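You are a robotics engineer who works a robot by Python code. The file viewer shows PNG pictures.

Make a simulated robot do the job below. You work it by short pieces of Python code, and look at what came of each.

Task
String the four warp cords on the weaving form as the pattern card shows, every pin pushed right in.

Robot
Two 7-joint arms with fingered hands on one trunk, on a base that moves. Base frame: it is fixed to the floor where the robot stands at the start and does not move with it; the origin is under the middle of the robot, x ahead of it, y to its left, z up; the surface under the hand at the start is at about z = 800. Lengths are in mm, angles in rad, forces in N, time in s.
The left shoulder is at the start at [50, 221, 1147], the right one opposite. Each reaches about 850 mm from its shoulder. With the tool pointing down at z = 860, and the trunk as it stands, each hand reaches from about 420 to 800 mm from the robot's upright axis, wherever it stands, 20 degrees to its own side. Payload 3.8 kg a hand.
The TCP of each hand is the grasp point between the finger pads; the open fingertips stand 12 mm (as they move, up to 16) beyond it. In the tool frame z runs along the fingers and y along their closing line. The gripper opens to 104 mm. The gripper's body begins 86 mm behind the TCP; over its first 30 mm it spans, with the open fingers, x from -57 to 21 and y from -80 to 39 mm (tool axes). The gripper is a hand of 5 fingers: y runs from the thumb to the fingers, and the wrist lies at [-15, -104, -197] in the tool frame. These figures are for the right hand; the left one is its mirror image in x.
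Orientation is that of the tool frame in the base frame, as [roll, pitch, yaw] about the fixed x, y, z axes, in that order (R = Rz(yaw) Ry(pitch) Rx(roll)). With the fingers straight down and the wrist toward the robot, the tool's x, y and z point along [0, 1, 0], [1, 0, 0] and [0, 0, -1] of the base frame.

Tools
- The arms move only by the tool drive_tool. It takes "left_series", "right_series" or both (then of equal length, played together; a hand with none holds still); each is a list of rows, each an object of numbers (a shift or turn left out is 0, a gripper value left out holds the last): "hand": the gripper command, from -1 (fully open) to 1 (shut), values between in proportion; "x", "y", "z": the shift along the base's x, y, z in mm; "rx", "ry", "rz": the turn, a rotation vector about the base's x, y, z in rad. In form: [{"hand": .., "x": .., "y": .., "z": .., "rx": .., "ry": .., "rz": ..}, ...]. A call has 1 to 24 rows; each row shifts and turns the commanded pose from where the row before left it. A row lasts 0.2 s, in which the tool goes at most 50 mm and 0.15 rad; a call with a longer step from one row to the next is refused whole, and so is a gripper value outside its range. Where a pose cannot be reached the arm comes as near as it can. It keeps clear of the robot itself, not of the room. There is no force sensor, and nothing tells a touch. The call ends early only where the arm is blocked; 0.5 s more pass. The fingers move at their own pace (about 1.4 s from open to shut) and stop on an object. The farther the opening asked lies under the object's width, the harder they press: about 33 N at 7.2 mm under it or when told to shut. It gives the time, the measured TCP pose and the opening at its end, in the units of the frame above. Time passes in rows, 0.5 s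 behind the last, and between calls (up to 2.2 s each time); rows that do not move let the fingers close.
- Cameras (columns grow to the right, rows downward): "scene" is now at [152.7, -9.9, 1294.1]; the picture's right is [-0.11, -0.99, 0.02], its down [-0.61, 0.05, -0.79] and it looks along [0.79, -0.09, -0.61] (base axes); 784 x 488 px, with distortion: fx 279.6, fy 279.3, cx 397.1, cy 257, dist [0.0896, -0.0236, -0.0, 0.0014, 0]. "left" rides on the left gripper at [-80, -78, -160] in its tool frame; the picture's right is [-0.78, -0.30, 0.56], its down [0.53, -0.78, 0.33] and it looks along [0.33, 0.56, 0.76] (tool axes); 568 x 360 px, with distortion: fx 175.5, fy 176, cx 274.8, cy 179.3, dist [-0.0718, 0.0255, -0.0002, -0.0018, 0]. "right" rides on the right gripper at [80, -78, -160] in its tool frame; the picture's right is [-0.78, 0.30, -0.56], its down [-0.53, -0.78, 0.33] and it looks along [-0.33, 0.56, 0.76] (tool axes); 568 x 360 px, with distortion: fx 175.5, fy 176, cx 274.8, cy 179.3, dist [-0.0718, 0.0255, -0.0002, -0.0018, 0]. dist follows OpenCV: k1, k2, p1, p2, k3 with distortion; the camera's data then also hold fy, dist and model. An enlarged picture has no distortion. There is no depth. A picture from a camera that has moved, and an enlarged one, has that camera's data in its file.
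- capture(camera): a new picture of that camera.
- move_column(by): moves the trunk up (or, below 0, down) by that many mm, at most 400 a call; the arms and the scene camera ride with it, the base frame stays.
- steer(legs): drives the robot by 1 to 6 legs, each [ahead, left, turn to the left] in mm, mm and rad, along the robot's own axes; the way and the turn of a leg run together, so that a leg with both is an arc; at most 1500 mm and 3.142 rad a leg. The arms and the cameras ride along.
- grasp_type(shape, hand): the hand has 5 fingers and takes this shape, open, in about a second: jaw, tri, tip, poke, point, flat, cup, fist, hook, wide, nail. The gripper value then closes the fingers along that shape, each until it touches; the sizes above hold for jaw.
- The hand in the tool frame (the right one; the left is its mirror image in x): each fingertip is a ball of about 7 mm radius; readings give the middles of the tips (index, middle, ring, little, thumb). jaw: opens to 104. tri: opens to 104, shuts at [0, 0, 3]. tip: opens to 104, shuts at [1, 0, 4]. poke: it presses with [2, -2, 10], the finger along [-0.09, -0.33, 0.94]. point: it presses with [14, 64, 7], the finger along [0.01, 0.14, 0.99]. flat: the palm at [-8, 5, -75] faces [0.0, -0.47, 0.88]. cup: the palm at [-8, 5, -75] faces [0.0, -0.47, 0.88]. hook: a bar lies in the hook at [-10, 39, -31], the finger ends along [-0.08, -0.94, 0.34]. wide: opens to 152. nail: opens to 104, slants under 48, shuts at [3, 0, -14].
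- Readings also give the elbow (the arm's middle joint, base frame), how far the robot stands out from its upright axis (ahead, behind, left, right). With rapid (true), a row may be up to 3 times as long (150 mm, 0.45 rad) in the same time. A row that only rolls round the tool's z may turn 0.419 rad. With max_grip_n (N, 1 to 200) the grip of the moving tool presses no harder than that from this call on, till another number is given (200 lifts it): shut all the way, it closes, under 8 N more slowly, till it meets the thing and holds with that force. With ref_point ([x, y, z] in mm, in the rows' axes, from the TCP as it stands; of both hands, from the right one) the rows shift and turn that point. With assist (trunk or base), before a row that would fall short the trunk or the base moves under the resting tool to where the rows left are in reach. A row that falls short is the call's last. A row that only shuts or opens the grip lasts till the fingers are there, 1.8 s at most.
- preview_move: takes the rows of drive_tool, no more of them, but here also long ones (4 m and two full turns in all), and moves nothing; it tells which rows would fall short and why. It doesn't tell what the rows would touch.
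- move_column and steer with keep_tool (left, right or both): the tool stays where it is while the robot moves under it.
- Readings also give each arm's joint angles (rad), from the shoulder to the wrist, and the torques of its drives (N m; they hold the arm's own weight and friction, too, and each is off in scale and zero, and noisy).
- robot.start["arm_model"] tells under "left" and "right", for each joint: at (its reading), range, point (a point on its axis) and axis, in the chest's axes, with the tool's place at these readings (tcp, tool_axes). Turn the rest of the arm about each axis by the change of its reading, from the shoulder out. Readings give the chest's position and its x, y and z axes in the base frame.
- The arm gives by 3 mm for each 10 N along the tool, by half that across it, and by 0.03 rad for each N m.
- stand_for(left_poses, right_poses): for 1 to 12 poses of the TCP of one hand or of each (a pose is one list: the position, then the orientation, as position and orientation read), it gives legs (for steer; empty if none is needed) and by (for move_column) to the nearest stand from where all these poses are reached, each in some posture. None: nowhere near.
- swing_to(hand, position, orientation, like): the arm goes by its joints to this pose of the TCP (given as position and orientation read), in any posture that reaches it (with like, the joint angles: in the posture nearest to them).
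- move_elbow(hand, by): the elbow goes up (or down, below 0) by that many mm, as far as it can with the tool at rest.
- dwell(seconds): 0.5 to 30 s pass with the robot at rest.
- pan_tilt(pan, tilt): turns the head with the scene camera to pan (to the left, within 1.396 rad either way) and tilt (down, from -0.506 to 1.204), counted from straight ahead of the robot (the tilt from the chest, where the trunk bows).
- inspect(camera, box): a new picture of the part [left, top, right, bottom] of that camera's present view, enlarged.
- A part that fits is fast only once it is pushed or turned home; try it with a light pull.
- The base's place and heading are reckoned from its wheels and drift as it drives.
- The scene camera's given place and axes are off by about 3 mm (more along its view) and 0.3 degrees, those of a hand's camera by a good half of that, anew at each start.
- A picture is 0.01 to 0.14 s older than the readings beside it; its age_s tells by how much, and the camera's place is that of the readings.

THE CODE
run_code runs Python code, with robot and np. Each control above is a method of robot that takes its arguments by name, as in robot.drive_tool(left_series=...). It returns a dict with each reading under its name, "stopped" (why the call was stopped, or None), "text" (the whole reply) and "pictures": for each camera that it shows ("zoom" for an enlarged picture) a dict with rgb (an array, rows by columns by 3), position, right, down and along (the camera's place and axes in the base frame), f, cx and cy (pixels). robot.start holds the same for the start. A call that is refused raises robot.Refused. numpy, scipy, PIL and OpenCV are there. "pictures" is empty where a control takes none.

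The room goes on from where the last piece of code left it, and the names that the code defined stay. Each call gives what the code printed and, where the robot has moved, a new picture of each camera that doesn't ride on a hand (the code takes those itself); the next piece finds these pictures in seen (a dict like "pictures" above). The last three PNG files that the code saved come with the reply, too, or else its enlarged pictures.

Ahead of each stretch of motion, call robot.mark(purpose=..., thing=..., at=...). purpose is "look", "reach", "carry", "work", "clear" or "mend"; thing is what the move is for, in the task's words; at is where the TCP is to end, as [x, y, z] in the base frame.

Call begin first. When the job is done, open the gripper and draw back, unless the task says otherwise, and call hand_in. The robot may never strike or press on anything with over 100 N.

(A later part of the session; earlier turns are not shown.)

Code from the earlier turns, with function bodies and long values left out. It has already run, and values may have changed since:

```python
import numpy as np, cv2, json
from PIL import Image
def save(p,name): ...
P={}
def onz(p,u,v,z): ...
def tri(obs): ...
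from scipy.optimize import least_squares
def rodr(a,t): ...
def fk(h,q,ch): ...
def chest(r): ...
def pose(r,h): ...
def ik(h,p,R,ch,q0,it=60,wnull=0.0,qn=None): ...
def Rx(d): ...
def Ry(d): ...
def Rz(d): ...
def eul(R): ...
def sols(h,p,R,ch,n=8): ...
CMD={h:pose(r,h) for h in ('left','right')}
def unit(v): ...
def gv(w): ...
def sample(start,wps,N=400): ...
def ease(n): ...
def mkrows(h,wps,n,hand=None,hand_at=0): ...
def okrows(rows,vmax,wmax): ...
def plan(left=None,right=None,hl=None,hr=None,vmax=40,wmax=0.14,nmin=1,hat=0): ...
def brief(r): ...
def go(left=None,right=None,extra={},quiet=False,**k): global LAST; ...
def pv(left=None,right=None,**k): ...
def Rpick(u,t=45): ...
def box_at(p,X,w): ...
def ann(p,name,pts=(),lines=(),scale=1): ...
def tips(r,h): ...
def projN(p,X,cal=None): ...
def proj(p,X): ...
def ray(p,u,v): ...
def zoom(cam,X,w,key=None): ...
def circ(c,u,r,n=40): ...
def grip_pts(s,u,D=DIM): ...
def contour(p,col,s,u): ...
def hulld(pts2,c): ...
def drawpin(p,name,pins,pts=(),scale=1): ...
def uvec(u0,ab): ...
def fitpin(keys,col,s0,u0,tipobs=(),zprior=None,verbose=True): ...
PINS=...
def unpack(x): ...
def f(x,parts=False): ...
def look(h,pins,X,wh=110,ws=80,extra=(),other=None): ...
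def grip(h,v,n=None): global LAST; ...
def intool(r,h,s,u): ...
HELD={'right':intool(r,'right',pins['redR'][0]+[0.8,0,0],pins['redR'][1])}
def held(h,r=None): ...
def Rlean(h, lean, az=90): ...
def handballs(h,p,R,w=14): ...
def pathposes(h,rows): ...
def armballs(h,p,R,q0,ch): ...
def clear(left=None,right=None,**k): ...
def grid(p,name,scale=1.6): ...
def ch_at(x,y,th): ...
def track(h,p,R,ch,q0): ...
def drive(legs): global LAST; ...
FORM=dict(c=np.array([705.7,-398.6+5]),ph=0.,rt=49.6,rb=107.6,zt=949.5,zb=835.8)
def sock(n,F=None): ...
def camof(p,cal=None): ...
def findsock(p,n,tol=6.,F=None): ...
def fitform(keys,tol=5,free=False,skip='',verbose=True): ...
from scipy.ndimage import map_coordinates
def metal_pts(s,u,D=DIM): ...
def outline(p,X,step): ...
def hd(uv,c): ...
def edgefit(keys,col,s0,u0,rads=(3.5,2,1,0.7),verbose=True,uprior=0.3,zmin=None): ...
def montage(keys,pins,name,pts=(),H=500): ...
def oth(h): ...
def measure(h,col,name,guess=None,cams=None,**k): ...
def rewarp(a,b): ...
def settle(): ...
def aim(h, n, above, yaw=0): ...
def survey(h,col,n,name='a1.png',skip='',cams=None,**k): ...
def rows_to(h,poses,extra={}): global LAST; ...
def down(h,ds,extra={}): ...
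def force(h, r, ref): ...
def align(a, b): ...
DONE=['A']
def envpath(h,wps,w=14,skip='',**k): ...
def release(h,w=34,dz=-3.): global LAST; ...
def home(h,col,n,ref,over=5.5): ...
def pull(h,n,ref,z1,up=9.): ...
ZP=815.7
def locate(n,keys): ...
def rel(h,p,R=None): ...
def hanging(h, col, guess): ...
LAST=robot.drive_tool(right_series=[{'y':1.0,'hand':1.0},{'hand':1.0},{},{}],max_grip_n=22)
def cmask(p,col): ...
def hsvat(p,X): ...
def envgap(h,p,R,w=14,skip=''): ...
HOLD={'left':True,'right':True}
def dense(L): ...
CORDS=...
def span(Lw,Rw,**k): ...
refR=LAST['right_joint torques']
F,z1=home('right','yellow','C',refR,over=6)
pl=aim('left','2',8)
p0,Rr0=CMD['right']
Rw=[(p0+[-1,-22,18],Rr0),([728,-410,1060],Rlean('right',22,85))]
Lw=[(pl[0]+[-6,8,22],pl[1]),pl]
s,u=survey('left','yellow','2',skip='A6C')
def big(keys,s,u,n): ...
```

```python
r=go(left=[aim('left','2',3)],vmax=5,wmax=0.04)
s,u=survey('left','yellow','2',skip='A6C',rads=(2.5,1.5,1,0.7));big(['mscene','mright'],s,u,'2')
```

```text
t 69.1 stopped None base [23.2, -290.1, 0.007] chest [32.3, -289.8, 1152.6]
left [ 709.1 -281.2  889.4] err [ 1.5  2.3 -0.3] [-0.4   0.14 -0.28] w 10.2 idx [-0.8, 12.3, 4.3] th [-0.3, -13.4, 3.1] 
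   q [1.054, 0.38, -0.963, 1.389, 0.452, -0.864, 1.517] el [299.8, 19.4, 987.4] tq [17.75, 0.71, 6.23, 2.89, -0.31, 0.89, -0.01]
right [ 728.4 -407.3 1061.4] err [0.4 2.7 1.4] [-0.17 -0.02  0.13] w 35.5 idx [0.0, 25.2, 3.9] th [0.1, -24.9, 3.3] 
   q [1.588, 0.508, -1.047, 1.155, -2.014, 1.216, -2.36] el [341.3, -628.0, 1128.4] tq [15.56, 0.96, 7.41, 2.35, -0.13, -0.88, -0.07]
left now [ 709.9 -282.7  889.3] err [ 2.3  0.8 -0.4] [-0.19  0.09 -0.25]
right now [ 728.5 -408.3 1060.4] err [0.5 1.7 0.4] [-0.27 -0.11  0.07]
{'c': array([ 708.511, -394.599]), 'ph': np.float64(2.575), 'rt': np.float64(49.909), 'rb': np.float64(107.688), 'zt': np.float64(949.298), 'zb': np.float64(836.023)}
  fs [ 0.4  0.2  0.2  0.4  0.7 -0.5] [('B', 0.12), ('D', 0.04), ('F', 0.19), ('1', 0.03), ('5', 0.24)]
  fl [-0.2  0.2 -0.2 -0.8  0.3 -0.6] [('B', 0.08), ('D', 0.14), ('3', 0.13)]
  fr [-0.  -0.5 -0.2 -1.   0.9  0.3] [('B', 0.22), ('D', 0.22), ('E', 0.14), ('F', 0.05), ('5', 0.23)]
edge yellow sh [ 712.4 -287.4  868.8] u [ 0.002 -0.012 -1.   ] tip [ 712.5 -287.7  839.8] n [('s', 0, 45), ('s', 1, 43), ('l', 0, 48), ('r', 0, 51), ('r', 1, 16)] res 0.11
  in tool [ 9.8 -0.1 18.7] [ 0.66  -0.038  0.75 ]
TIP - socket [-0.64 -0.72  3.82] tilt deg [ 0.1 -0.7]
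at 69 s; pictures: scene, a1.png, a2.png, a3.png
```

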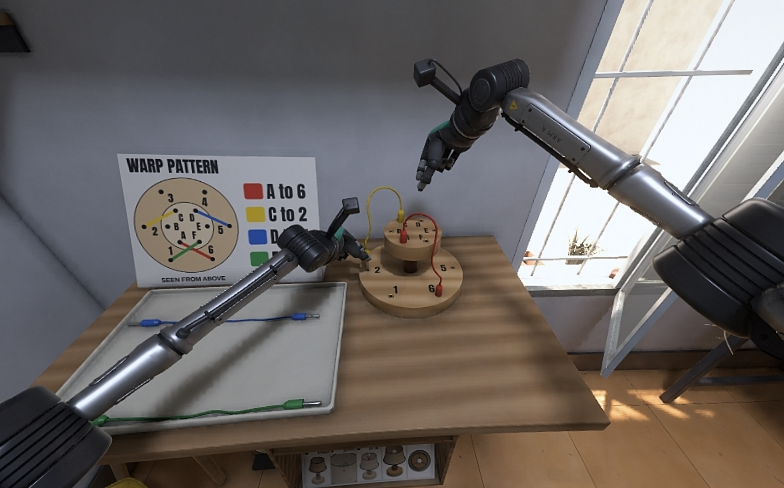

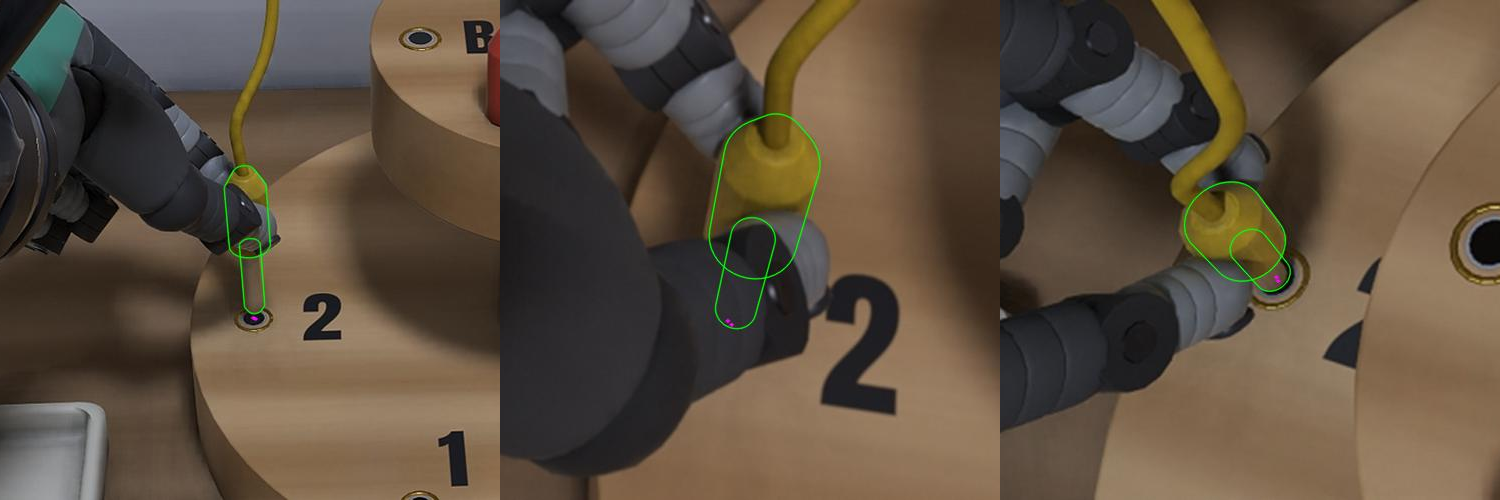

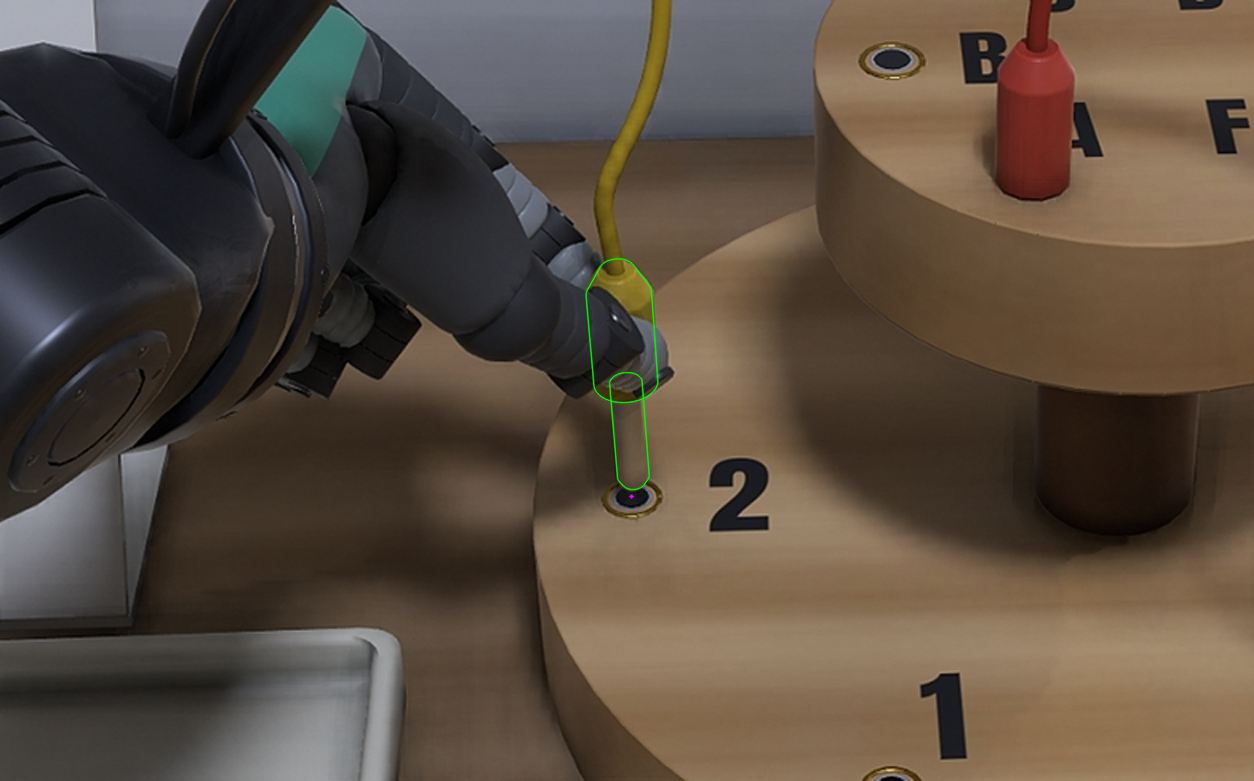

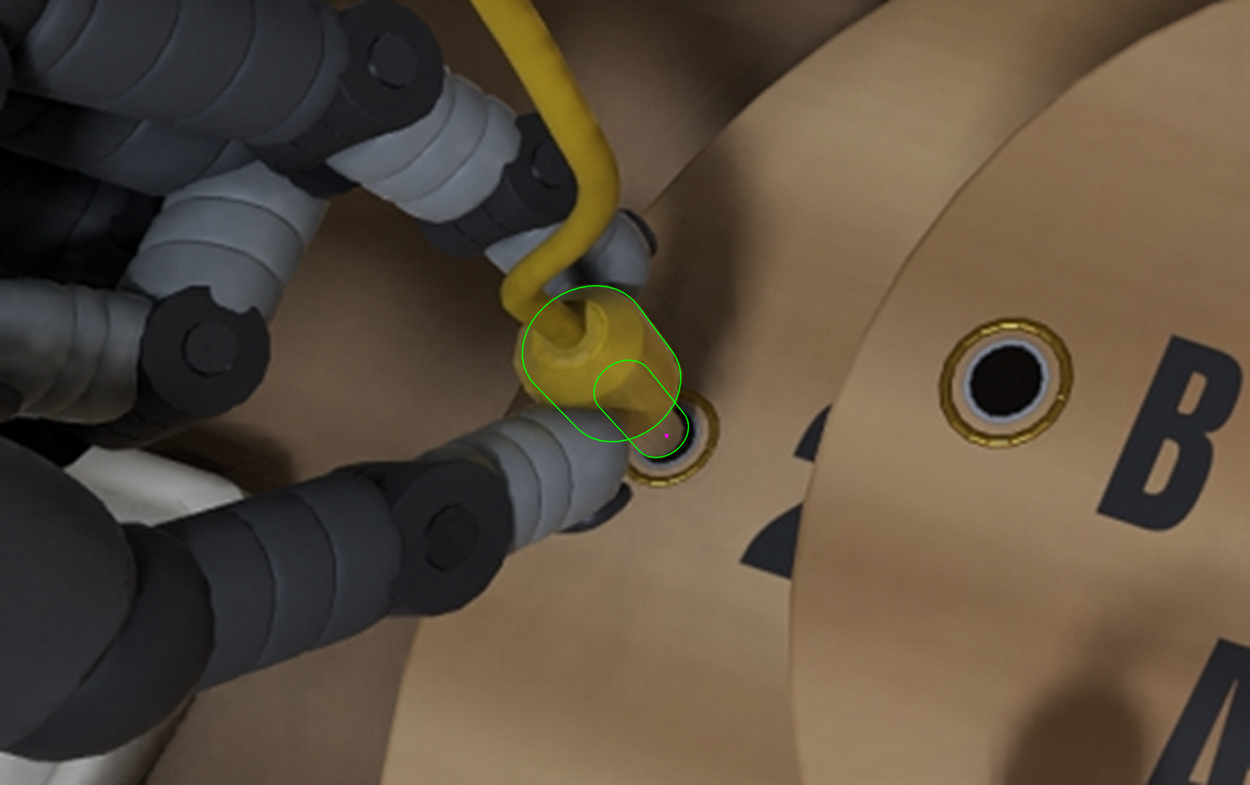

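```python
def insert(h,col,n,skip,lv=(2,-1.5,-6,-12),over=6,up=10):
    ref=LAST[h+'_joint torques'];z=FORM['zt'] if n in 'ABCDEF' else FORM['zb']
    robot.mark(purpose='work',thing=f'{col} cord pin into socket {n}',at=aim(h,n,-29)[0].round().tolist())
    r=rows_to(h,[aim(h,n,a) for a in lv]);F=force(h,r,ref);print('F',F)
    s,u=survey(h,col,n,skip=skip,zmin=z,rads=(2.5,1.5,1,0.7));tip=s+29*u-sock(n)
    if tip[2]>-8 or F[2]>5 or np.hypot(*u[:2])>0.07 or r['stopped']:print('NOT FREE');return
    F,z1=home(h,col,n,ref,over=over)
    if F[2]>5 and not LAST['stopped']:pull(h,n,ref,z1,up=up)
HELD['left']=intool(LAST,'left',s+[0.2,0.3,0],u)
insert('left','yellow','2','A6C')
```

```text
t 70.6 stopped None base [23.2, -290.1, 0.007] chest [32.0, -289.7, 1152.6]
left [ 709.3 -282.   873.4] err [ 1.2  1.7 -0.5] [-0.05 -0.03 -0.3 ] w 10.2 idx [-0.8, 12.3, 4.3] th [-0.3, -13.4, 3.1] 
   q [1.04, 0.37, -0.972, 1.365, 0.428, -0.845, 1.515] el [301.5, 17.2, 985.2] tq [16.6, 1.65, 6.51, 3.14, -0.33, 0.64, 0.01]
right [ 728.3 -407.3 1061.5] err [0.3 2.7 1.5] [-0.17 -0.02  0.13] w 35.5 idx [0.0, 25.2, 3.9] th [0.1, -24.9, 3.3] 
   q [1.588, 0.508, -1.047, 1.155, -2.014, 1.216, -2.36] el [341.3, -628.0, 1128.4] tq [15.29, 1.07, 7.5, 2.0, -0.13, -0.9, -0.07]
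F [ 2.6 -1.9 -0.8]
left now [ 709.7 -281.9  875.7] err [1.6 1.8 1.8] [-0.08 -0.07 -0.34]
right now [ 728.4 -408.4 1060.5] err [0.4 1.6 0.5] [-0.27 -0.12  0.07]
{'c': array([ 708.229, -394.18 ]), 'ph': np.float64(2.575), 'rt': np.float64(49.909), 'rb': np.float64(107.687), 'zt': np.float64(949.4), 'zb': np.float64(836.123)}
  fs [ 0.1  0.2  0.   0.2  0.5 -0.9] [('B', 0.13), ('D', 0.02), ('F', 0.16), ('1', 0.02), ('5', 0.22)]
  fl [ 0.4  0.4  0.6 -0.3 -0.6 -0.2] [('B', 0.22), ('D', 0.14), ('3', 0.02)]
  fr [-0.4 -0.4 -0.3 -1.1  0.7  0.5] [('B', 0.19), ('D', 0.18), ('E', 0.15), ('F', 0.09), ('5', 0.23)]
edge yellow sh [ 712.8 -287.1  854.9] u [ 0.001 -0.008 -1.   ] tip [ 712.8 -287.4  825.9] n [('s', 0, 44), ('s', 1, 22), ('l', 0, 46), ('r', 0, 52)] res 0.12
  in tool [ 9.2  0.1 19.6] [ 0.654 -0.044  0.755]
TIP - socket [ -0.02  -0.78 -10.22] tilt deg [ 0.  -0.5]
t 72.0 stopped None base [23.3, -290.1, 0.007] chest [31.1, -288.2, 1151.7]
left [ 709.2 -280.7  853.6] err [1.1 3.  4.4] [-0.02 -0.47 -0.44] w 10.1 idx [-1.6, 10.6, 3.7] th [-2.7, -11.6, 2.5] 
   q [1.019, 0.365, -0.993, 1.332, 0.398, -0.791, 1.534] el [296.2, 14.8, 980.2] tq [12.08, 0.9, 3.26, 2.04, 0.13, -0.05, -0.14]
right [ 727.6 -406.8 1060.8] err [-0.4  3.2  0.8] [-0.17 -0.02  0.13] w 35.5 idx [0.0, 25.2, 3.9] th [0.1, -24.9, 3.3] 
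   q [1.587, 0.508, -1.047, 1.157, -2.014, 1.216, -2.36] el [338.0, -628.3, 1127.1] tq [15.62, 1.2, 7.33, 2.26, -0.16, -0.83, -0.08]
PRESS F [2.8 0.6 6. ]
left now [ 707.9 -280.8  854.1] err [-0.2  2.8  5. ] [-0.09 -0.37 -0.16]
right now [ 727.6 -407.1 1060.6] err [-0.4  2.9  0.6] [-0.29 -0.15  0.14]
shoulder by the hand [-1.7  0.5 -2.8]
t 72.7 stopped None base [23.3, -290.1, 0.007] chest [32.6, -289.9, 1152.1]
left [ 708.8 -281.3  855.6] err [ 0.7  2.4 -3.6] [ 0.16  0.23 -0.28] w 9.9 idx [-1.6, 10.6, 3.7] th [-1.7, -11.1, 1.1] 
   q [1.025, 0.367, -0.99, 1.34, 0.407, -0.813, 1.529] el [295.6, 15.5, 982.3] tq [21.17, -1.21, 8.54, 5.49, -0.27, 1.8, 0.18]
right [ 730.4 -407.2 1060.8] err [2.4 2.8 0.8] [-0.17  0.05  0.1 ] w 35.5 idx [0.0, 25.2, 3.9] th [0.1, -24.9, 3.3] 
   q [1.588, 0.508, -1.047, 1.157, -2.014, 1.218, -2.358] el [338.0, -628.3, 1127.1] tq [15.7, 0.9, 7.45, 2.22, -0.15, -0.83, -0.06]
PULL F [ 2.7  0.1 -6.9]
left now [ 709.6 -281.5  855.2] err [ 1.5  2.2 -4. ] [ 0.28  0.2  -0.2 ]
right now [ 728.6 -407.7 1060.2] err [0.6 2.3 0.2] [-0.25 -0.09 -0.08]
hand rose by 1.1
at 73 s; pictures: scene, a1.png, a3.png
```

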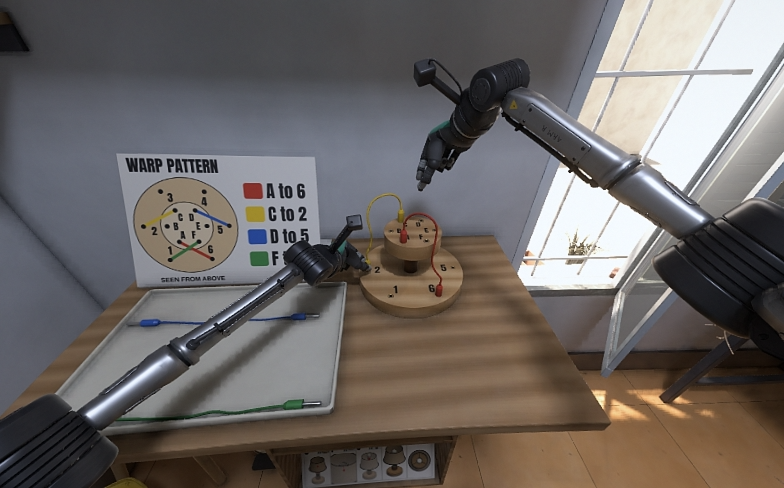

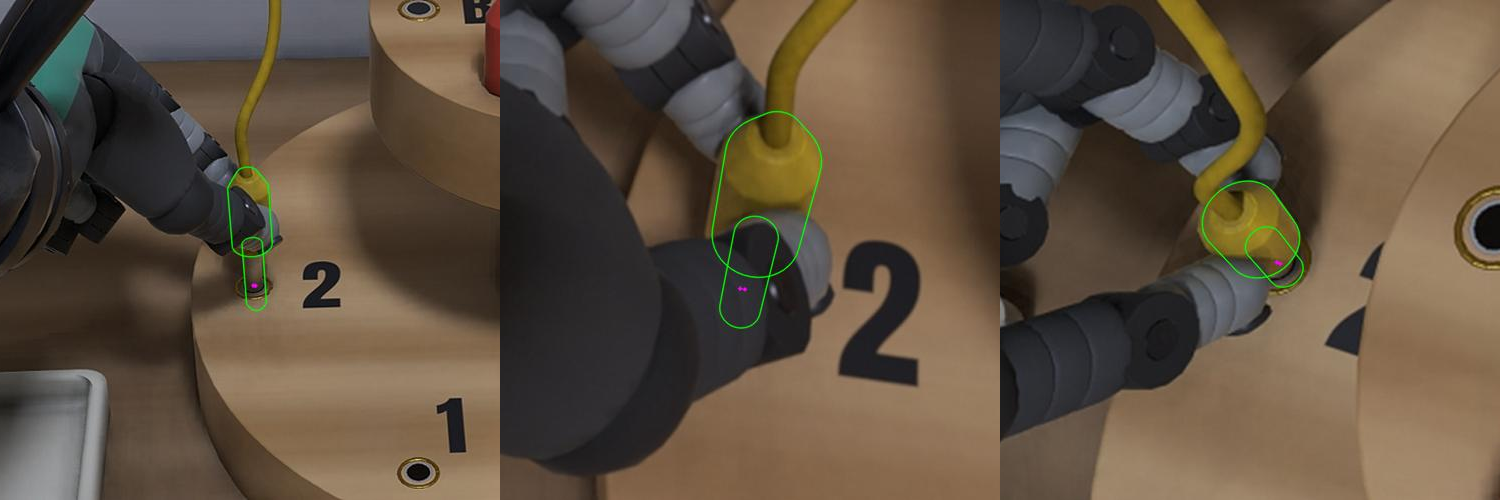

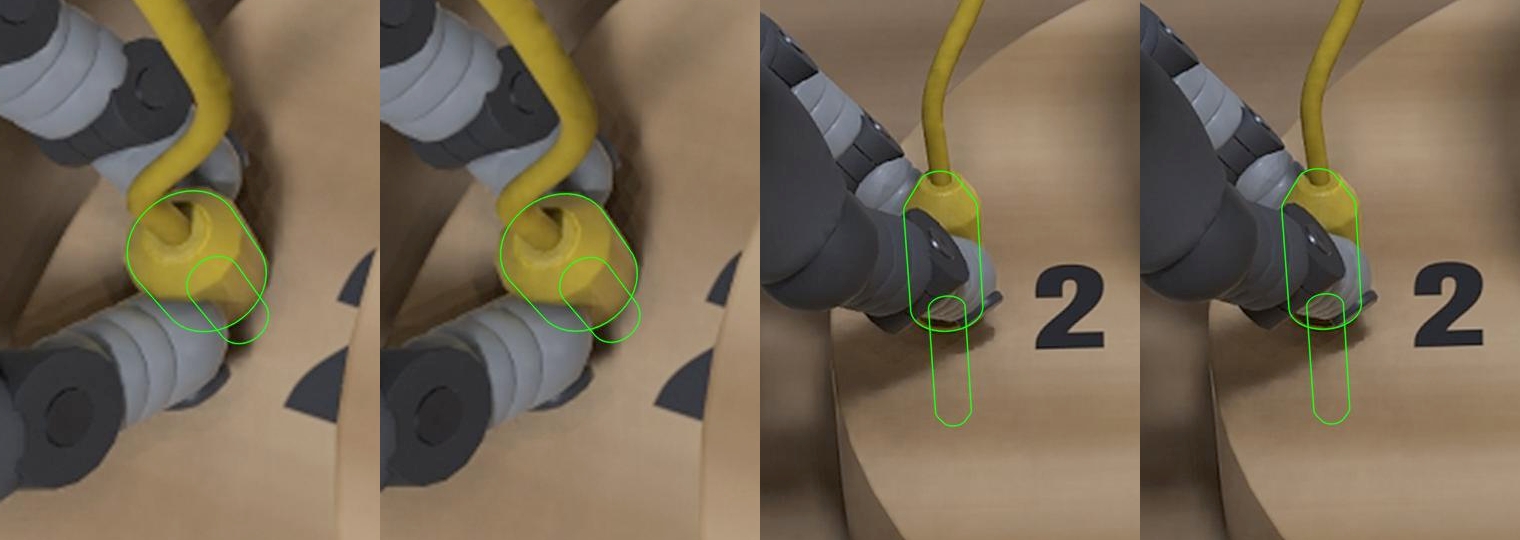

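```python
from scipy.ndimage import distance_transform_edt
from scipy.interpolate import BSpline
DONE.append('2');HOLD['left']=False
def fitcord(col,a,b,init,keys):
    A=sock(a)+[0,0,30];B=sock(b)+[0,0,30];L0=dense(init)
    n=11;kn=np.r_[[0]*3,np.linspace(0,1,n-2),[1]*3];t=np.linspace(0,1,70);Bm=BSpline.design_matrix(t,kn,3).toarray()
    C0=L0[np.linspace(0,len(L0)-1,n).astype(int)]
    dts=[]
    for k in keys:
        m=cmask(P[k],col);dts.append((P[k],cv2.GaussianBlur((distance_transform_edt(1-m)-distance_transform_edt(m)).astype(np.float32),(0,0),1.0)))
    def cur(x):
        C=np.vstack([A,A+[0,0,x[0]],x[2:].reshape(-1,3),B+[0,0,x[1]],B]);return Bm@C,C
    def f(x):
        L,C=cur(x);res=[]
        for p,dt in dts:
            uv=projN(p,L);d=np.linalg.norm(L-p['position'],axis=1)/p['f']
            res.append(np.maximum(map_coordinates(dt,[uv[:,1],uv[:,0]],order=1,mode='nearest')*d+2,0))
        seg=np.linalg.norm(np.diff(L,axis=0),axis=1)
        res+=[(seg-seg.mean())*0.3,np.diff(C,2,axis=0).ravel()*0.03,[(seg.sum()-258)*0.1]]
        return np.concatenate(res)
    o=least_squares(f,np.r_[10,10,C0[2:-2].ravel()],loss='soft_l1',f_scale=2.,diff_step=1e-4)
    L=cur(o.x)[0];print(col,'len',np.linalg.norm(np.diff(L,axis=0),axis=1).sum().round(),'\n',L[::6].round().tolist());CORDS[col]=L-np.r_[FORM['c'],0];return L
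zoom('scene',[700,-380,950],190,'cs');zoom('right',[690,-370,980],260,'cr');zoom('left',[690,-370,960],330,'cl')
Lr=fitcord('red','A','6',CORDS['red']+np.r_[FORM['c'],0],['cs','cr','cl'])
Ly=fitcord('yellow','C','2',[sock('C')+[0,0,30],sock('C')+[-2,8,58],sock('C')+[-12,35,72],sock('C')+[-25,65,50],sock('2')+[8,-8,100],sock('2')+[2,-2,55],sock('2')+[0,0,30]],['cs','cr','cl'])
for k,n in zip(['cs','cr','cl'],['a1.png','a2.png','a3.png']):ann(P[k],n,lines=[Lr,Ly],scale=1.4)
```

```text
red len 338.0 
 [[666.0, -367.0, 979.0], [666.0, -366.0, 993.0], [656.0, -381.0, 1007.0], [640.0, -406.0, 1022.0], [636.0, -413.0, 1025.0], [648.0, -393.0, 1014.0], [663.0, -370.0, 997.0], [667.0, -367.0, 982.0], [662.0, -373.0, 969.0], [666.0, -366.0, 972.0], [667.0, -370.0, 958.0], [624.0, -428.0, 878.0]]
yellow len 262.0 
 [[752.0, -371.0, 979.0], [753.0, -361.0, 1009.0], [743.0, -345.0, 1022.0], [730.0, -325.0, 1028.0], [726.0, -300.0, 1006.0], [721.0, -294.0, 970.0], [716.0, -299.0, 945.0], [719.0, -299.0, 939.0], [718.0, -300.0, 930.0], [716.0, -297.0, 914.0], [714.0, -290.0, 896.0], [713.0, -287.0, 878.0]]
at 73 s; pictures: a1.png, a2.png, a3.png
```

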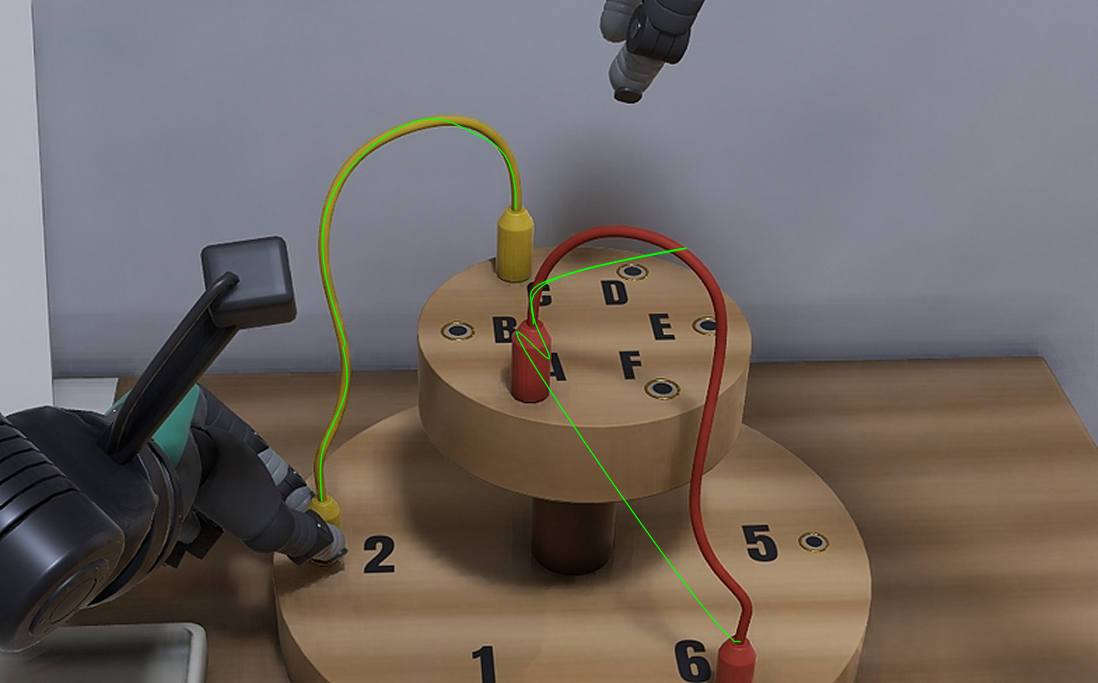

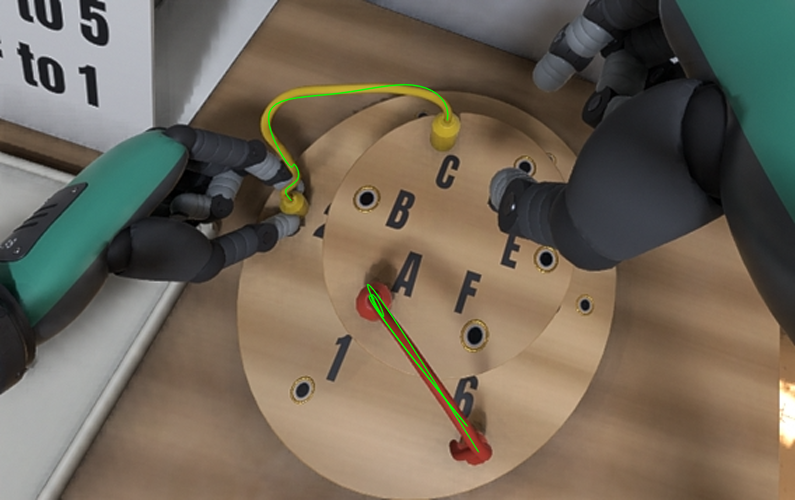

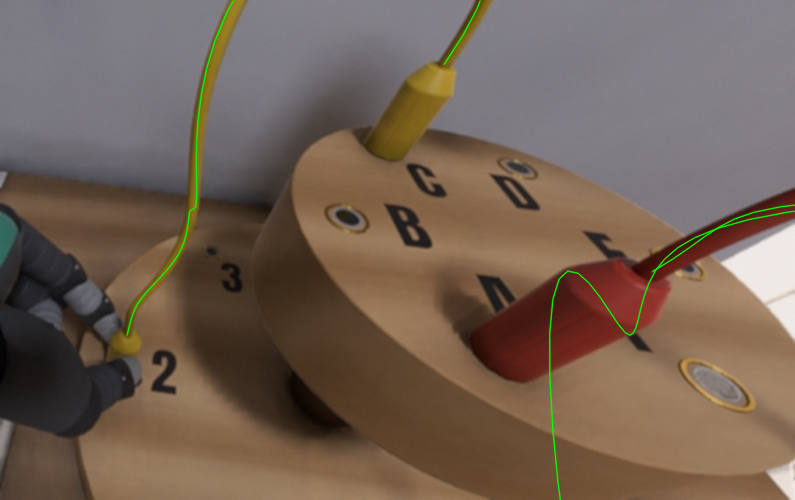

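```python
Lr=fitcord('red','A','6',[sock('A')+[0,0,30],sock('A')+[-4,-6,55],sock('A')+[-20,-32,75],sock('A')+[-42,-60,50],sock('6')+[12,15,100],sock('6')+[2,4,55],sock('6')+[0,0,30]],['cs','cr'])
ann(P['cs'],'a1.png',lines=[Lr,Ly])
def seatpose(h,n,lean,az,hgt=15):
    R=Rlean(h,lean,az);return sock(n)+[0,0,hgt]-R@[0,0,3.6],R
def table(h,n,leans,azs,w=30):
    print(h,n)
    for l in leans:
        for az in azs:
            p,R=seatpose(h,n,l,az);c=envgap(h,p,R,w)
            print('  ',l,az,{k:v for k,v in c.items() if v[0]<22 and not (v[1] in (0,5) and k in('top','base'))})
table('left','D',(15,22,30),(0,15,30,45,60,75,90,105,120))
table('left','5',(45,),(-45,-30,-15,0))
table('right','5',(22,45),(60,75,90))
table('right','F',(22,35),(60,75,90,105,120))
table('left','1',(45,),(45,60,75,90))
```

```text
red len 255.0 
 [[666.0, -367.0, 979.0], [662.0, -373.0, 1009.0], [652.0, -388.0, 1024.0], [640.0, -406.0, 1026.0], [632.0, -420.0, 1017.0], [627.0, -426.0, 1002.0], [626.0, -426.0, 985.0], [627.0, -426.0, 966.0], [629.0, -424.0, 945.0], [627.0, -424.0, 922.0], [621.0, -430.0, 903.0], [614.0, -441.0, 887.0]]
left D
   15 0 {'C': (0, 1), 'yellow': (1, 2)}
   15 15 {'C': (1, 1), 'yellow': (-2, 2)}
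   15 30 {'C': (7, 1), 'yellow': (5, 12)}
   15 45 {'C': (16, 1), 'yellow': (1, 15)}
   15 60 {'C': (14, 14), 'yellow': (-4, 15)}
   15 75 {'C': (11, 14), 'yellow': (-5, 18)}
   15 90 {'C': (11, 14), 'yellow': (-7, 17)}
   15 105 {'C': (15, 14), 'yellow': (1, 16)}
   15 120 {'yellow': (11, 16)}
   22 0 {'C': (1, 1), 'red': (15, 21), 'yellow': (4, 2)}
   22 15 {'C': (0, 1), 'red': (13, 21), 'yellow': (-3, 2)}
   22 30 {'C': (6, 1), 'red': (20, 22), 'yellow': (3, 2)}
   22 45 {'C': (14, 1), 'red': (18, 23), 'yellow': (0, 12)}
   22 60 {'C': (10, 14), 'red': (19, 23), 'yellow': (-10, 15)}
   22 75 {'C': (6, 14), 'yellow': (-4, 21)}
   22 90 {'C': (6, 14), 'yellow': (-5, 17)}
   22 105 {'C': (10, 14), 'yellow': (-4, 16)}
   22 120 {'C': (19, 14), 'yellow': (9, 13)}
   30 0 {'A': (19, 18), 'C': (2, 1), 'red': (6, 21), 'yellow': (7, 1)}
   30 15 {'A': (12, 18), 'C': (-1, 1), 'red': (-1, 21), 'yellow': (-3, 2)}
   30 30 {'A': (20, 18), 'C': (4, 1), 'red': (5, 22), 'yellow': (-2, 2)}
   30 45 {'C': (11, 12), 'red': (4, 23), 'yellow': (-5, 12)}
   30 60 {'C': (6, 14), 'red': (9, 23), 'yellow': (-6, 20)}
   30 75 {'C': (-1, 14), 'red': (15, 9), 'yellow': (-9, 21)}
   30 90 {'C': (-1, 14), 'yellow': (-10, 22)}
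   30 105 {'C': (6, 14), 'yellow': (-8, 22)}
   30 120 {'C': (15, 7), 'yellow': (1, 23)}
left 5
   45 -45 {}
   45 -30 {}
   45 -15 {}
   45 0 {'top': (13, 3), '6': (18, 18)}
right 5
   22 60 {'red': (8, 26)}
   22 75 {}
   22 90 {}
   45 60 {}
   45 75 {}
   45 90 {}
right F
   22 60 {'red': (1, 8)}
   22 75 {'red': (-8, 7)}
   22 90 {'red': (-10, 7)}
   22 105 {'red': (-4, 6)}
   22 120 {'red': (4, 6)}
   35 60 {'red': (-3, 7)}
   35 75 {'red': (-12, 7)}
   35 90 {'red': (-8, 6)}
   35 105 {'red': (-2, 6)}
   35 120 {'red': (7, 6)}
left 1
   45 45 {}
   45 60 {}
   45 75 {}
   45 90 {}
at 73 s; pictures: a1.png
```

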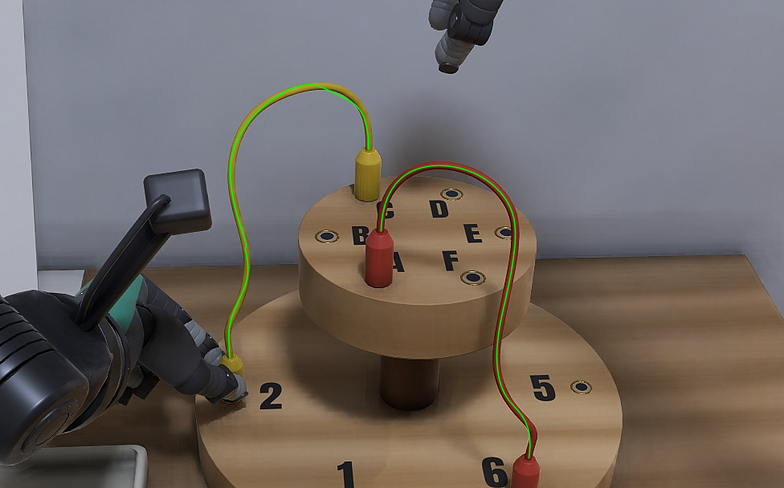

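```python
table('left','D',(12,17,20),(30,35,40,45,50),w=26)
table('right','F',(15,22,30),(20,35,50,120,135),w=26)
qr=LAST['right_joint angles'];ql=LAST['left_joint angles']
col,s,u=PINS['blueR'];gB=s+[-2,1,0]-14.5*u;RpR=Rpick(u)
def show(tag,v):print('  ',tag,v[0].round(2),round(v[1]),round(v[2],2),v[3].round())
for st in [(23,-170,0),(23,-130,0),(23,-90,0)]:
    ch=ch_at(*st);print(st);show('pick',track('right',gB,RpR,ch,qr));show('lift',track('right',np.array([590,-10,1090.]),Rlean('right',43),ch,qr));show('hang',track('left',np.array([590,48,884.]),Rlean('left',18),ch,ql))
for st in [(23,-450,-0.15),(40,-480,0),(40,-450,-0.12),(23,-520,0),(60,-450,0)]:
    ch=ch_at(*st);print(st)
    p,R=seatpose('left','D',17,40);show('D',track('left',p,R,ch,ql));show('D+',track('left',p+[0,0,90],R,ch,ql))
    show('5',track('right',*seatpose('right','5',45,80),ch,qr))
    show('F',track('right',*seatpose('right','F',22,120),ch,qr));show('1',track('left',*seatpose('left','1',45,75),ch,ql))
    show('green',track('left',np.array([424,124,819.]),Rpick(PINS['greenL'][2]),ch,ql))
```

```text
left D
   12 30 {'C': (9, 1), 'yellow': (6, 12)}
   12 35 {'C': (11, 1), 'yellow': (6, 12)}
   12 40 {'C': (14, 1), 'yellow': (5, 15)}
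   12 45 {'C': (17, 1), 'yellow': (1, 15)}
   12 50 {'C': (19, 14), 'yellow': (-1, 15)}
   17 30 {'C': (8, 1), 'yellow': (5, 12)}
   17 35 {'C': (10, 1), 'yellow': (3, 12)}
   17 40 {'C': (13, 1), 'yellow': (3, 12)}
   17 45 {'C': (15, 1), 'yellow': (1, 15)}
   17 50 {'C': (17, 14), 'yellow': (-3, 15)}
   20 30 {'C': (7, 1), 'yellow': (4, 12)}
   20 35 {'C': (9, 1), 'yellow': (2, 12)}
   20 40 {'C': (12, 1), 'yellow': (1, 12)}
   20 45 {'C': (15, 1), 'yellow': (1, 15)}
   20 50 {'C': (15, 11), 'red': (21, 23), 'yellow': (-3, 15)}
right F
   15 20 {'A': (10, 6), 'red': (-4, 13)}
   15 35 {'A': (17, 6), 'red': (1, 13)}
   15 50 {'red': (3, 8)}
   15 120 {'red': (3, 6)}
   15 135 {'A': (20, 1), 'red': (11, 6)}
   22 20 {'A': (11, 6), 'red': (0, 10)}
   22 35 {'A': (19, 6), 'red': (3, 10)}
   22 50 {'red': (4, 8)}
   22 120 {'red': (5, 6)}
   22 135 {'red': (13, 6)}
   30 20 {'A': (12, 6), 'red': (-4, 10)}
   30 35 {'A': (20, 6), 'red': (2, 10)}
   30 50 {'red': (4, 7)}
   30 120 {'red': (6, 6)}
   30 135 {'red': (14, 5)}
(23, -170, 0)
   pick [ 1.41 -0.35 -1.79  0.68 -2.58  1.65 -2.19] 0 0.05 [ 322. -264. 1062.]
   lift [ 1.49  0.23 -1.09  1.56 -2.25  1.14 -1.65] 0 0.61 [ 358. -431. 1097.]
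   hang [ 1.04  1.08 -0.99  1.82  1.07 -0.94  0.81] 0 0.69 [ 206.  297. 1060.]
(23, -130, 0)
   pick [ 1.43 -0.16 -1.77  0.94 -2.59  1.71 -2.14] 0 0.24 [ 342. -276. 1062.]
   lift [ 1.47  0.34 -1.06  1.65 -2.2   1.15 -1.68] 0 0.66 [ 350. -425. 1091.]
   hang [ 1.06  1.   -1.    1.84  0.97 -0.99  0.91] 0 0.67 [ 224.  323. 1049.]
(23, -90, 0)
   pick [ 1.44 -0.   -1.76  1.13 -2.62  1.73 -2.13] 0 0.25 [ 351. -281. 1063.]
   lift [ 1.44  0.45 -1.02  1.73 -2.14  1.14 -1.73] 0 0.72 [ 339. -416. 1087.]
   hang [ 1.08  0.9  -1.03  1.85  0.89 -1.05  1.  ] 0 0.66 [ 243.  344. 1039.]
(23, -450, -0.15)
   D [ 1.4   0.22 -0.95  1.06  0.34 -1.63  1.66] 0 0.38 [ 389. -241. 1074.]
   D+ [ 1.57  0.19 -0.93  0.99  0.4  -1.72  1.58] 0 0.28 [ 396. -251. 1123.]
   5 [ 1.15  0.29 -1.09  1.08 -2.07  0.59 -2.24] 0 0.69 [ 276. -772. 1005.]
   F [ 1.58  0.06 -1.29  0.86 -1.57  1.   -2.98] 4 0.02 [ 328. -709. 1116.]
   1 [ 0.65  1.12 -0.82  1.91  0.64 -0.58  1.61] 0 0.61 [ 231.   -2. 1028.]
   green [ 0.65  1.96 -1.37  2.09 -0.01 -0.81  1.24] 0 0.42 [ 111.   44. 1224.]
(40, -480, 0)
   D [ 1.43  0.09 -0.99  1.    0.36 -1.58  1.62] 0 0.43 [ 374. -256. 1079.]
   D+ [ 1.6   0.06 -0.96  0.93  0.42 -1.67  1.54] 0 0.34 [ 382. -266. 1129.]
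   5 [ 1.06  0.53 -1.07  1.38 -2.31  0.62 -1.9 ] 0 0.55 [ 307. -827.  997.]
   F [ 1.43  0.26 -1.09  1.16 -1.83  1.09 -2.78] 0 0.22 [ 369. -752. 1079.]
   1 [ 0.77  0.99 -0.91  1.84  0.77 -0.58  1.4 ] 0 0.67 [ 209.  -27. 1013.]
   green [ 0.73  1.82 -1.3   2.    0.06 -0.75  1.  ] 0 0.51 [  70.   31. 1188.]
(40, -450, -0.12)
   D [ 1.38  0.21 -0.96  1.12  0.34 -1.66  1.68] 0 0.34 [ 398. -233. 1068.]
   D+ [ 1.55  0.18 -0.94  1.06  0.4  -1.76  1.6 ] 0 0.24 [ 407. -243. 1118.]
   5 [ 1.11  0.4  -1.09  1.24 -2.16  0.6  -2.11] 0 0.7 [ 286. -793.  999.]
   F [ 1.46  0.13 -1.09  1.01 -1.78  1.1  -2.92] 0 0.08 [ 345. -721. 1085.]
   1 [ 0.64  1.11 -0.82  1.95  0.61 -0.59  1.63] 0 0.56 [ 234.    2. 1024.]
   green [ 0.65  1.97 -1.38  2.12 -0.04 -0.82  1.24] 0 0.39 [ 112.   47. 1225.]
(23, -520, 0)
   D [ 1.44  0.15 -0.98  0.97  0.39 -1.52  1.56] 0 0.49 [ 357. -278. 1083.]
   D+ [ 1.61  0.12 -0.95  0.9   0.45 -1.61  1.48] 0 0.39 [ 365. -288. 1132.]
   5 [ 1.11  0.39 -1.1   1.24 -2.35  0.61 -1.88] 0 0.52 [ 309. -829.  999.]
   F [ 1.48  0.1  -1.1   0.94 -1.84  1.06 -2.83] 0 0.17 [ 360. -744. 1091.]
   1 [ 0.82  1.04 -0.93  1.74  0.98 -0.51  1.22] 0 0.77 [ 191.  -59. 1027.]
   green [ 0.75  1.78 -1.29  1.84  0.12 -0.64  0.93] 0 0.67 [  60.   -7. 1178.]
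(60, -450, 0)
   D [ 1.41  0.06 -1.    1.06  0.33 -1.64  1.67] 0 0.37 [ 393. -237. 1073.]
   D+ [ 1.58  0.02 -0.96  1.    0.41 -1.74  1.6 ] 0 0.27 [ 401. -246. 1124.]
   5 [ 1.01  0.65 -1.06  1.5  -2.29  0.61 -1.89] 0 0.57 [ 308. -827.  998.]
   F [ 1.39  0.4  -1.08  1.33 -1.83  1.11 -2.74] 0 0.26 [ 378. -760. 1071.]
   1 [ 0.73  0.96 -0.9   1.93  0.63 -0.65  1.52] 0 0.59 [ 227.   -3. 1002.]
   green [ 0.71  1.86 -1.32  2.12  0.01 -0.84  1.07] 0 0.39 [  85.   59. 1198.]
at 73 s; pictures: none, as the robot has not moved
```

```python
p0,Rl0=CMD['left']
Lw=[(p0+[-8,22,14],Rl0),([640,-190,915],Rlean('left',36,75)),([580,-20,935],Rlean('left',18,90))]
Rw=[([660,-395,1078],Rlean('right',10,88)),([580,-350,1060],Rlean('right',-15,90))]
envpath('right',Rw,34);envpath('left',Lw,34);clear(left=Lw,right=Rw);pv(left=Lw,right=Rw)
```

```text
right room gaps {'top': (106, 5), 'base': (213, 0), 'A': (83, 5), '6': (201, 0), 'C': (82, 0), '2': (217, 0), 'red': (38, 5), 'yellow': (65, 0)}
left room gaps {'top': (58, 6), 'base': (20, 5), 'A': (96, 8), '6': (158, 6), 'C': (124, 1), '2': (13, 0), 'red': (103, 26), 'yellow': (18, 0), 'card': (60, 18)}
arm gap [137, 147, 159, 152, 146, 141, 136, 133, 132, 132]
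10 rows: every row is in reach
left fingertips at the last pose, as now bent (base frame): [[591.0, -21.0, 931.0], [579.0, 8.0, 988.0], [576.0, 27.0, 988.0], [575.0, 39.0, 989.0], [569.0, -20.0, 933.0]]
right fingertips at the last pose, as now bent (base frame): [[605.0, -349.0, 1056.0], [576.0, -344.0, 1108.0], [573.0, -358.0, 1120.0], [572.0, -366.0, 1130.0], [555.0, -348.0, 1057.0]]
at 73 s; pictures: scene
```

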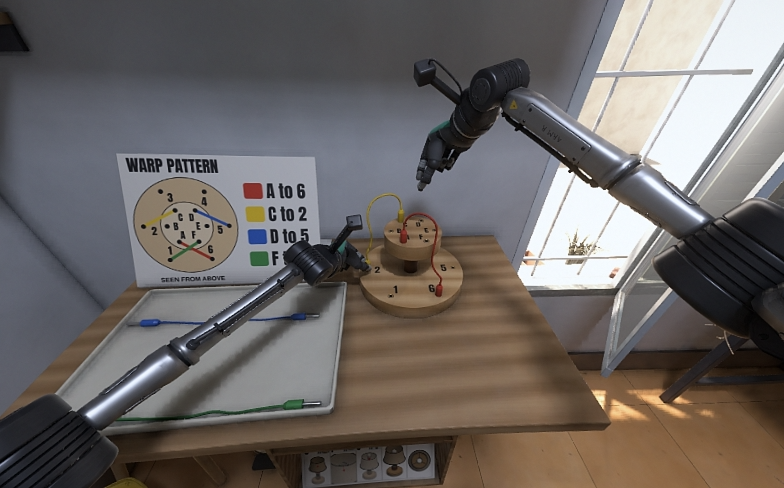

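```python
robot.mark(purpose='clear',thing='yellow cord pin in socket 2',at=[580,-20,935])
release('left',dz=-3.5)
r=go(left=Lw,right=Rw,hr=gv(30))
robot.mark(purpose='reach',thing='blue cord, right pin',at=[580,-170,1060])
if not r['stopped']:r=drive([[0,180,0]])
```

```text
released, width 32.0 None
t 76.3 stopped None base [23.3, -290.1, 0.007] chest [31.9, -290.1, 1152.1]
left [581.1 -18.7 935.2] err [1.1 1.3 0.2] [-0.16  0.25 -0.18] w 31.1 idx [-0.6, 23.6, 3.3] th [0.2, -24.8, 3.5] 
   q [1.023, 1.192, -0.84, 1.827, 1.262, -1.004, 0.651] el [178.5, 195.1, 1082.8] tq [12.71, 7.21, 8.97, 0.3, -0.01, 0.92, 0.06]
right [ 579.4 -347.4 1059.4] err [-0.6  2.6 -0.6] [-0.01  0.2  -0.1 ] w 28.6 idx [0.0, 21.8, 4.3] th [-0.1, -23.4, 3.3] 
   q [1.749, 0.422, -1.311, 1.663, -2.217, 1.792, -2.149] el [351.9, -602.0, 1163.2] tq [13.06, 0.52, 8.46, -0.33, -0.5, -0.18, -0.04]
t 78.3 stopped None base [19.9, -108.2, 0.005] chest [30.0, -107.6, 1153.3]
left [578.3 163.3 934.3] err [ 1.2  2.5 -0.7] [-0.33  0.2  -0.05] w 31.1 idx [-0.6, 23.6, 3.3] th [0.2, -24.8, 3.5] 
   q [1.023, 1.19, -0.84, 1.827, 1.26, -1.005, 0.653] el [179.5, 375.8, 1077.9] tq [12.9, 7.24, 8.82, 0.33, 0.0, 0.97, 0.01]
right [ 578.6 -165.2 1058.9] err [ 2.1  4.  -1.1] [-0.01  0.2   0.13] w 28.6 idx [0.0, 21.8, 4.3] th [-0.1, -23.4, 3.3] 
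   q [1.749, 0.424, -1.311, 1.663, -2.215, 1.792, -2.149] el [351.2, -423.0, 1167.3] tq [13.42, 0.48, 8.29, -0.33, -0.55, 0.04, -0.05]
at 78 s; pictures: scene
```

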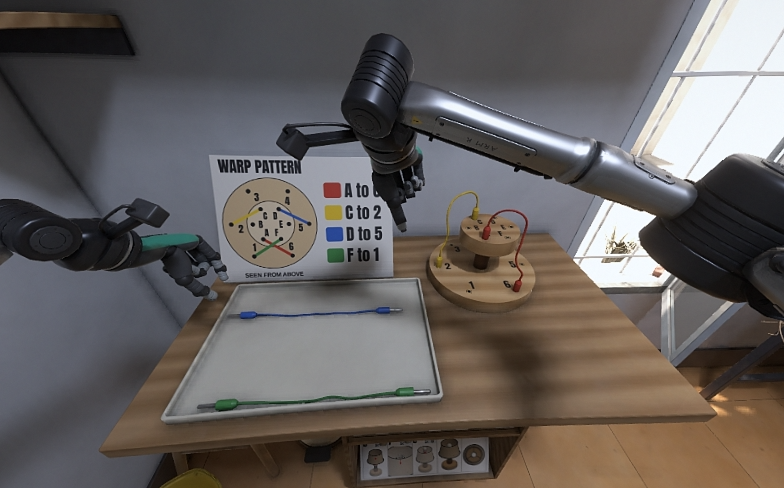

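```python
settle()
for h in CMD:CMD[h]=pose(LAST,h)
col,s,u=PINS['blueR']
zoom('scene',s,100,'s');zoom('right',s,80,'h');zoom('left',s,70,'o')
s,u=fitpin(['s','h','o'],'blue',s,u,zprior=ZP)
s2,u2=edgefit(['s','h','o'],'blue',s,u,rads=(2,1,0.7))
montage(['s','h','o'],[(s,u)],'a1.png')
z=zoom('scene',[690,-380,920],190);ann(z,'a2.png',scale=1.3)
```

```text
left now [580.  162.6 935. ] err [2.8 1.8 0. ] [-0.25  0.11  0.1 ]
right now [ 578.8 -166.1 1060.2] err [2.4 3.2 0.2] [-0.    0.22  0.14]
pin blue [ 594.7 -149.7  815.7] [-0.049 -0.999  0.   ] med res [0.13 0.3  0.2 ]
edge blue sh [ 594.3 -150.   816.5] u [-0.062 -0.998  0.019] tip [ 592.5 -178.9  817.1] n [('s', 0, 109), ('s', 1, 48), ('r', 0, 120), ('r', 1, 56), ('l', 0, 99), ('l', 1, 32)] res 0.1
at 78 s; pictures: a1.png, a2.png
```

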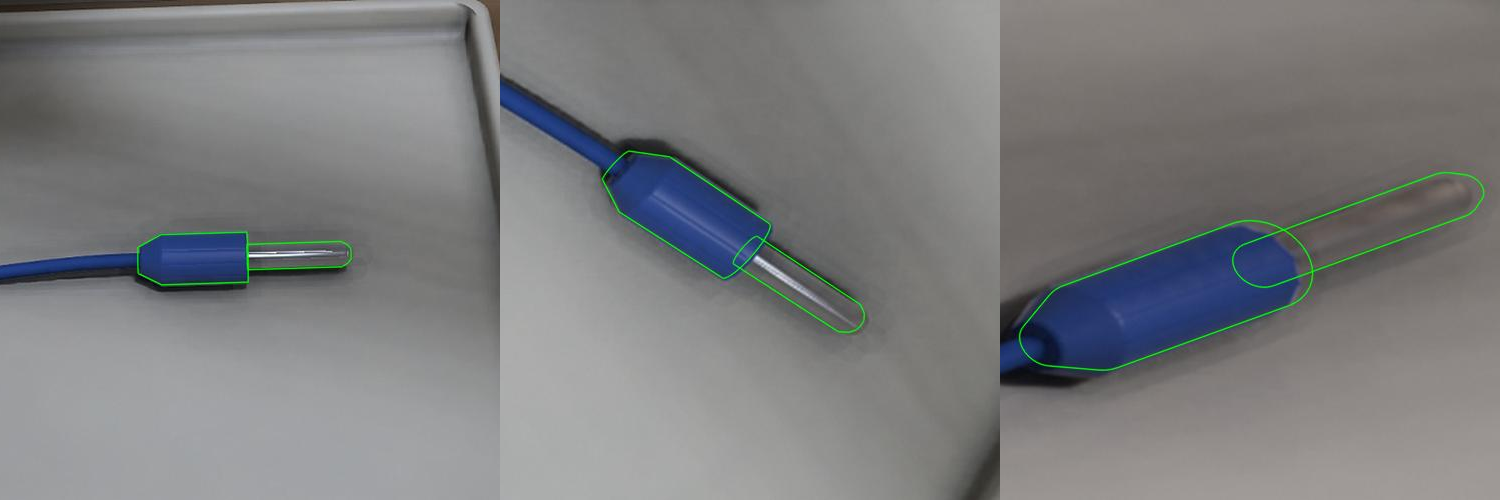

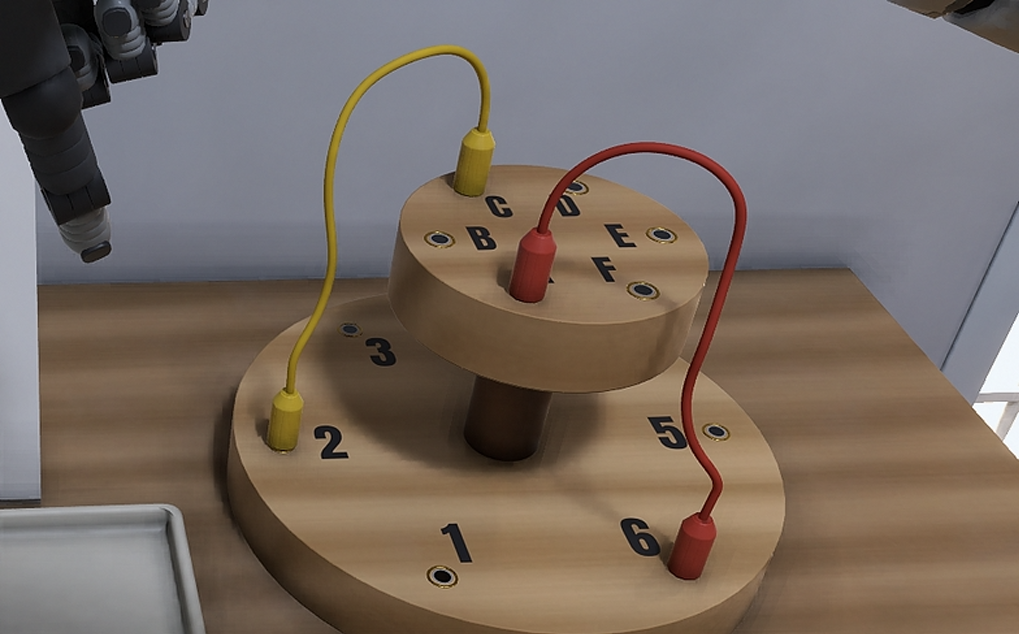

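```python
PINS['blueR']=('blue',s,u)
COL={'A':'red','6':'red','C':'yellow','2':'yellow','D':'blue','5':'blue','F':'green','1':'green'}
def checkseats(ns,cams=('scene',),name='a1.png'):
    ims=[]
    for cam in cams:
        row=[]
        for n in ns:
            X=sock(n)+[0,0,12];z=zoom(cam,X,70 if cam=='scene' else 50,'k'+n+cam);sc=z['f']/np.linalg.norm(X-z['position']);c=proj(z,X)
            M=np.array([[9/sc,0,150-c[0]*9/sc],[0,9/sc,200-c[1]*9/sc]]);im=cv2.warpAffine(z['rgb'],M,(300,400),flags=cv2.INTER_CUBIC)
            im=(255*(im/255.)**0.75).astype(np.uint8);cv2.putText(im,n,(5,25),0,0.9,(0,255,255),2);row.append(im)
        ims.append(np.hstack(row))
    Image.fromarray(np.vstack(ims)).save(name)
zoom('scene',[690,-380,900],190,'fs');zoom('right',[690,-380,900],200,'fr');fitform(['fs','fr'],tol=5,skip=''.join(DONE))
checkseats('AC26',('scene','right'))
for n in 'AC26':
    for c in ('scene','right'):P['k'+n+c]['fix']=P['f'+c[0]]['fix']
    ss,uu=edgefit(['k'+n+'scene','k'+n+'right'],COL[n],sock(n),[0,0,-1],rads=(2,1,0.7),zmin=2000,verbose=False);print(n,(ss-sock(n)).round(1),uu)
```

```text
{'c': array([ 709.632, -393.119]), 'ph': np.float64(2.577), 'rt': np.float64(49.909), 'rb': np.float64(107.687), 'zt': np.float64(949.46), 'zb': np.float64(836.182)}
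  fs [ 0.1  0.3  0.3  1.   0.  -0.7] [('B', 0.17), ('E', 0.11), ('F', 0.15), ('1', 0.12), ('3', 0.27), ('5', 0.19)]
  fr [-0.  -0.1 -0.1 -0.   0.5  0.8] [('1', 0.1), ('3', 0.11)]
A [-20.9  10.3  14.9] [ 0.13  -0.071 -0.989]
C [-22.8   9.6  14.8] [ 0.173 -0.068 -0.983]
2 [-1.8  0.7  1.6] [-0.042  0.049 -0.998]
6 [-0.6 -0.2 -0.2] [-0.002 -0.003 -1.   ]
at 78 s; pictures: a1.png
```

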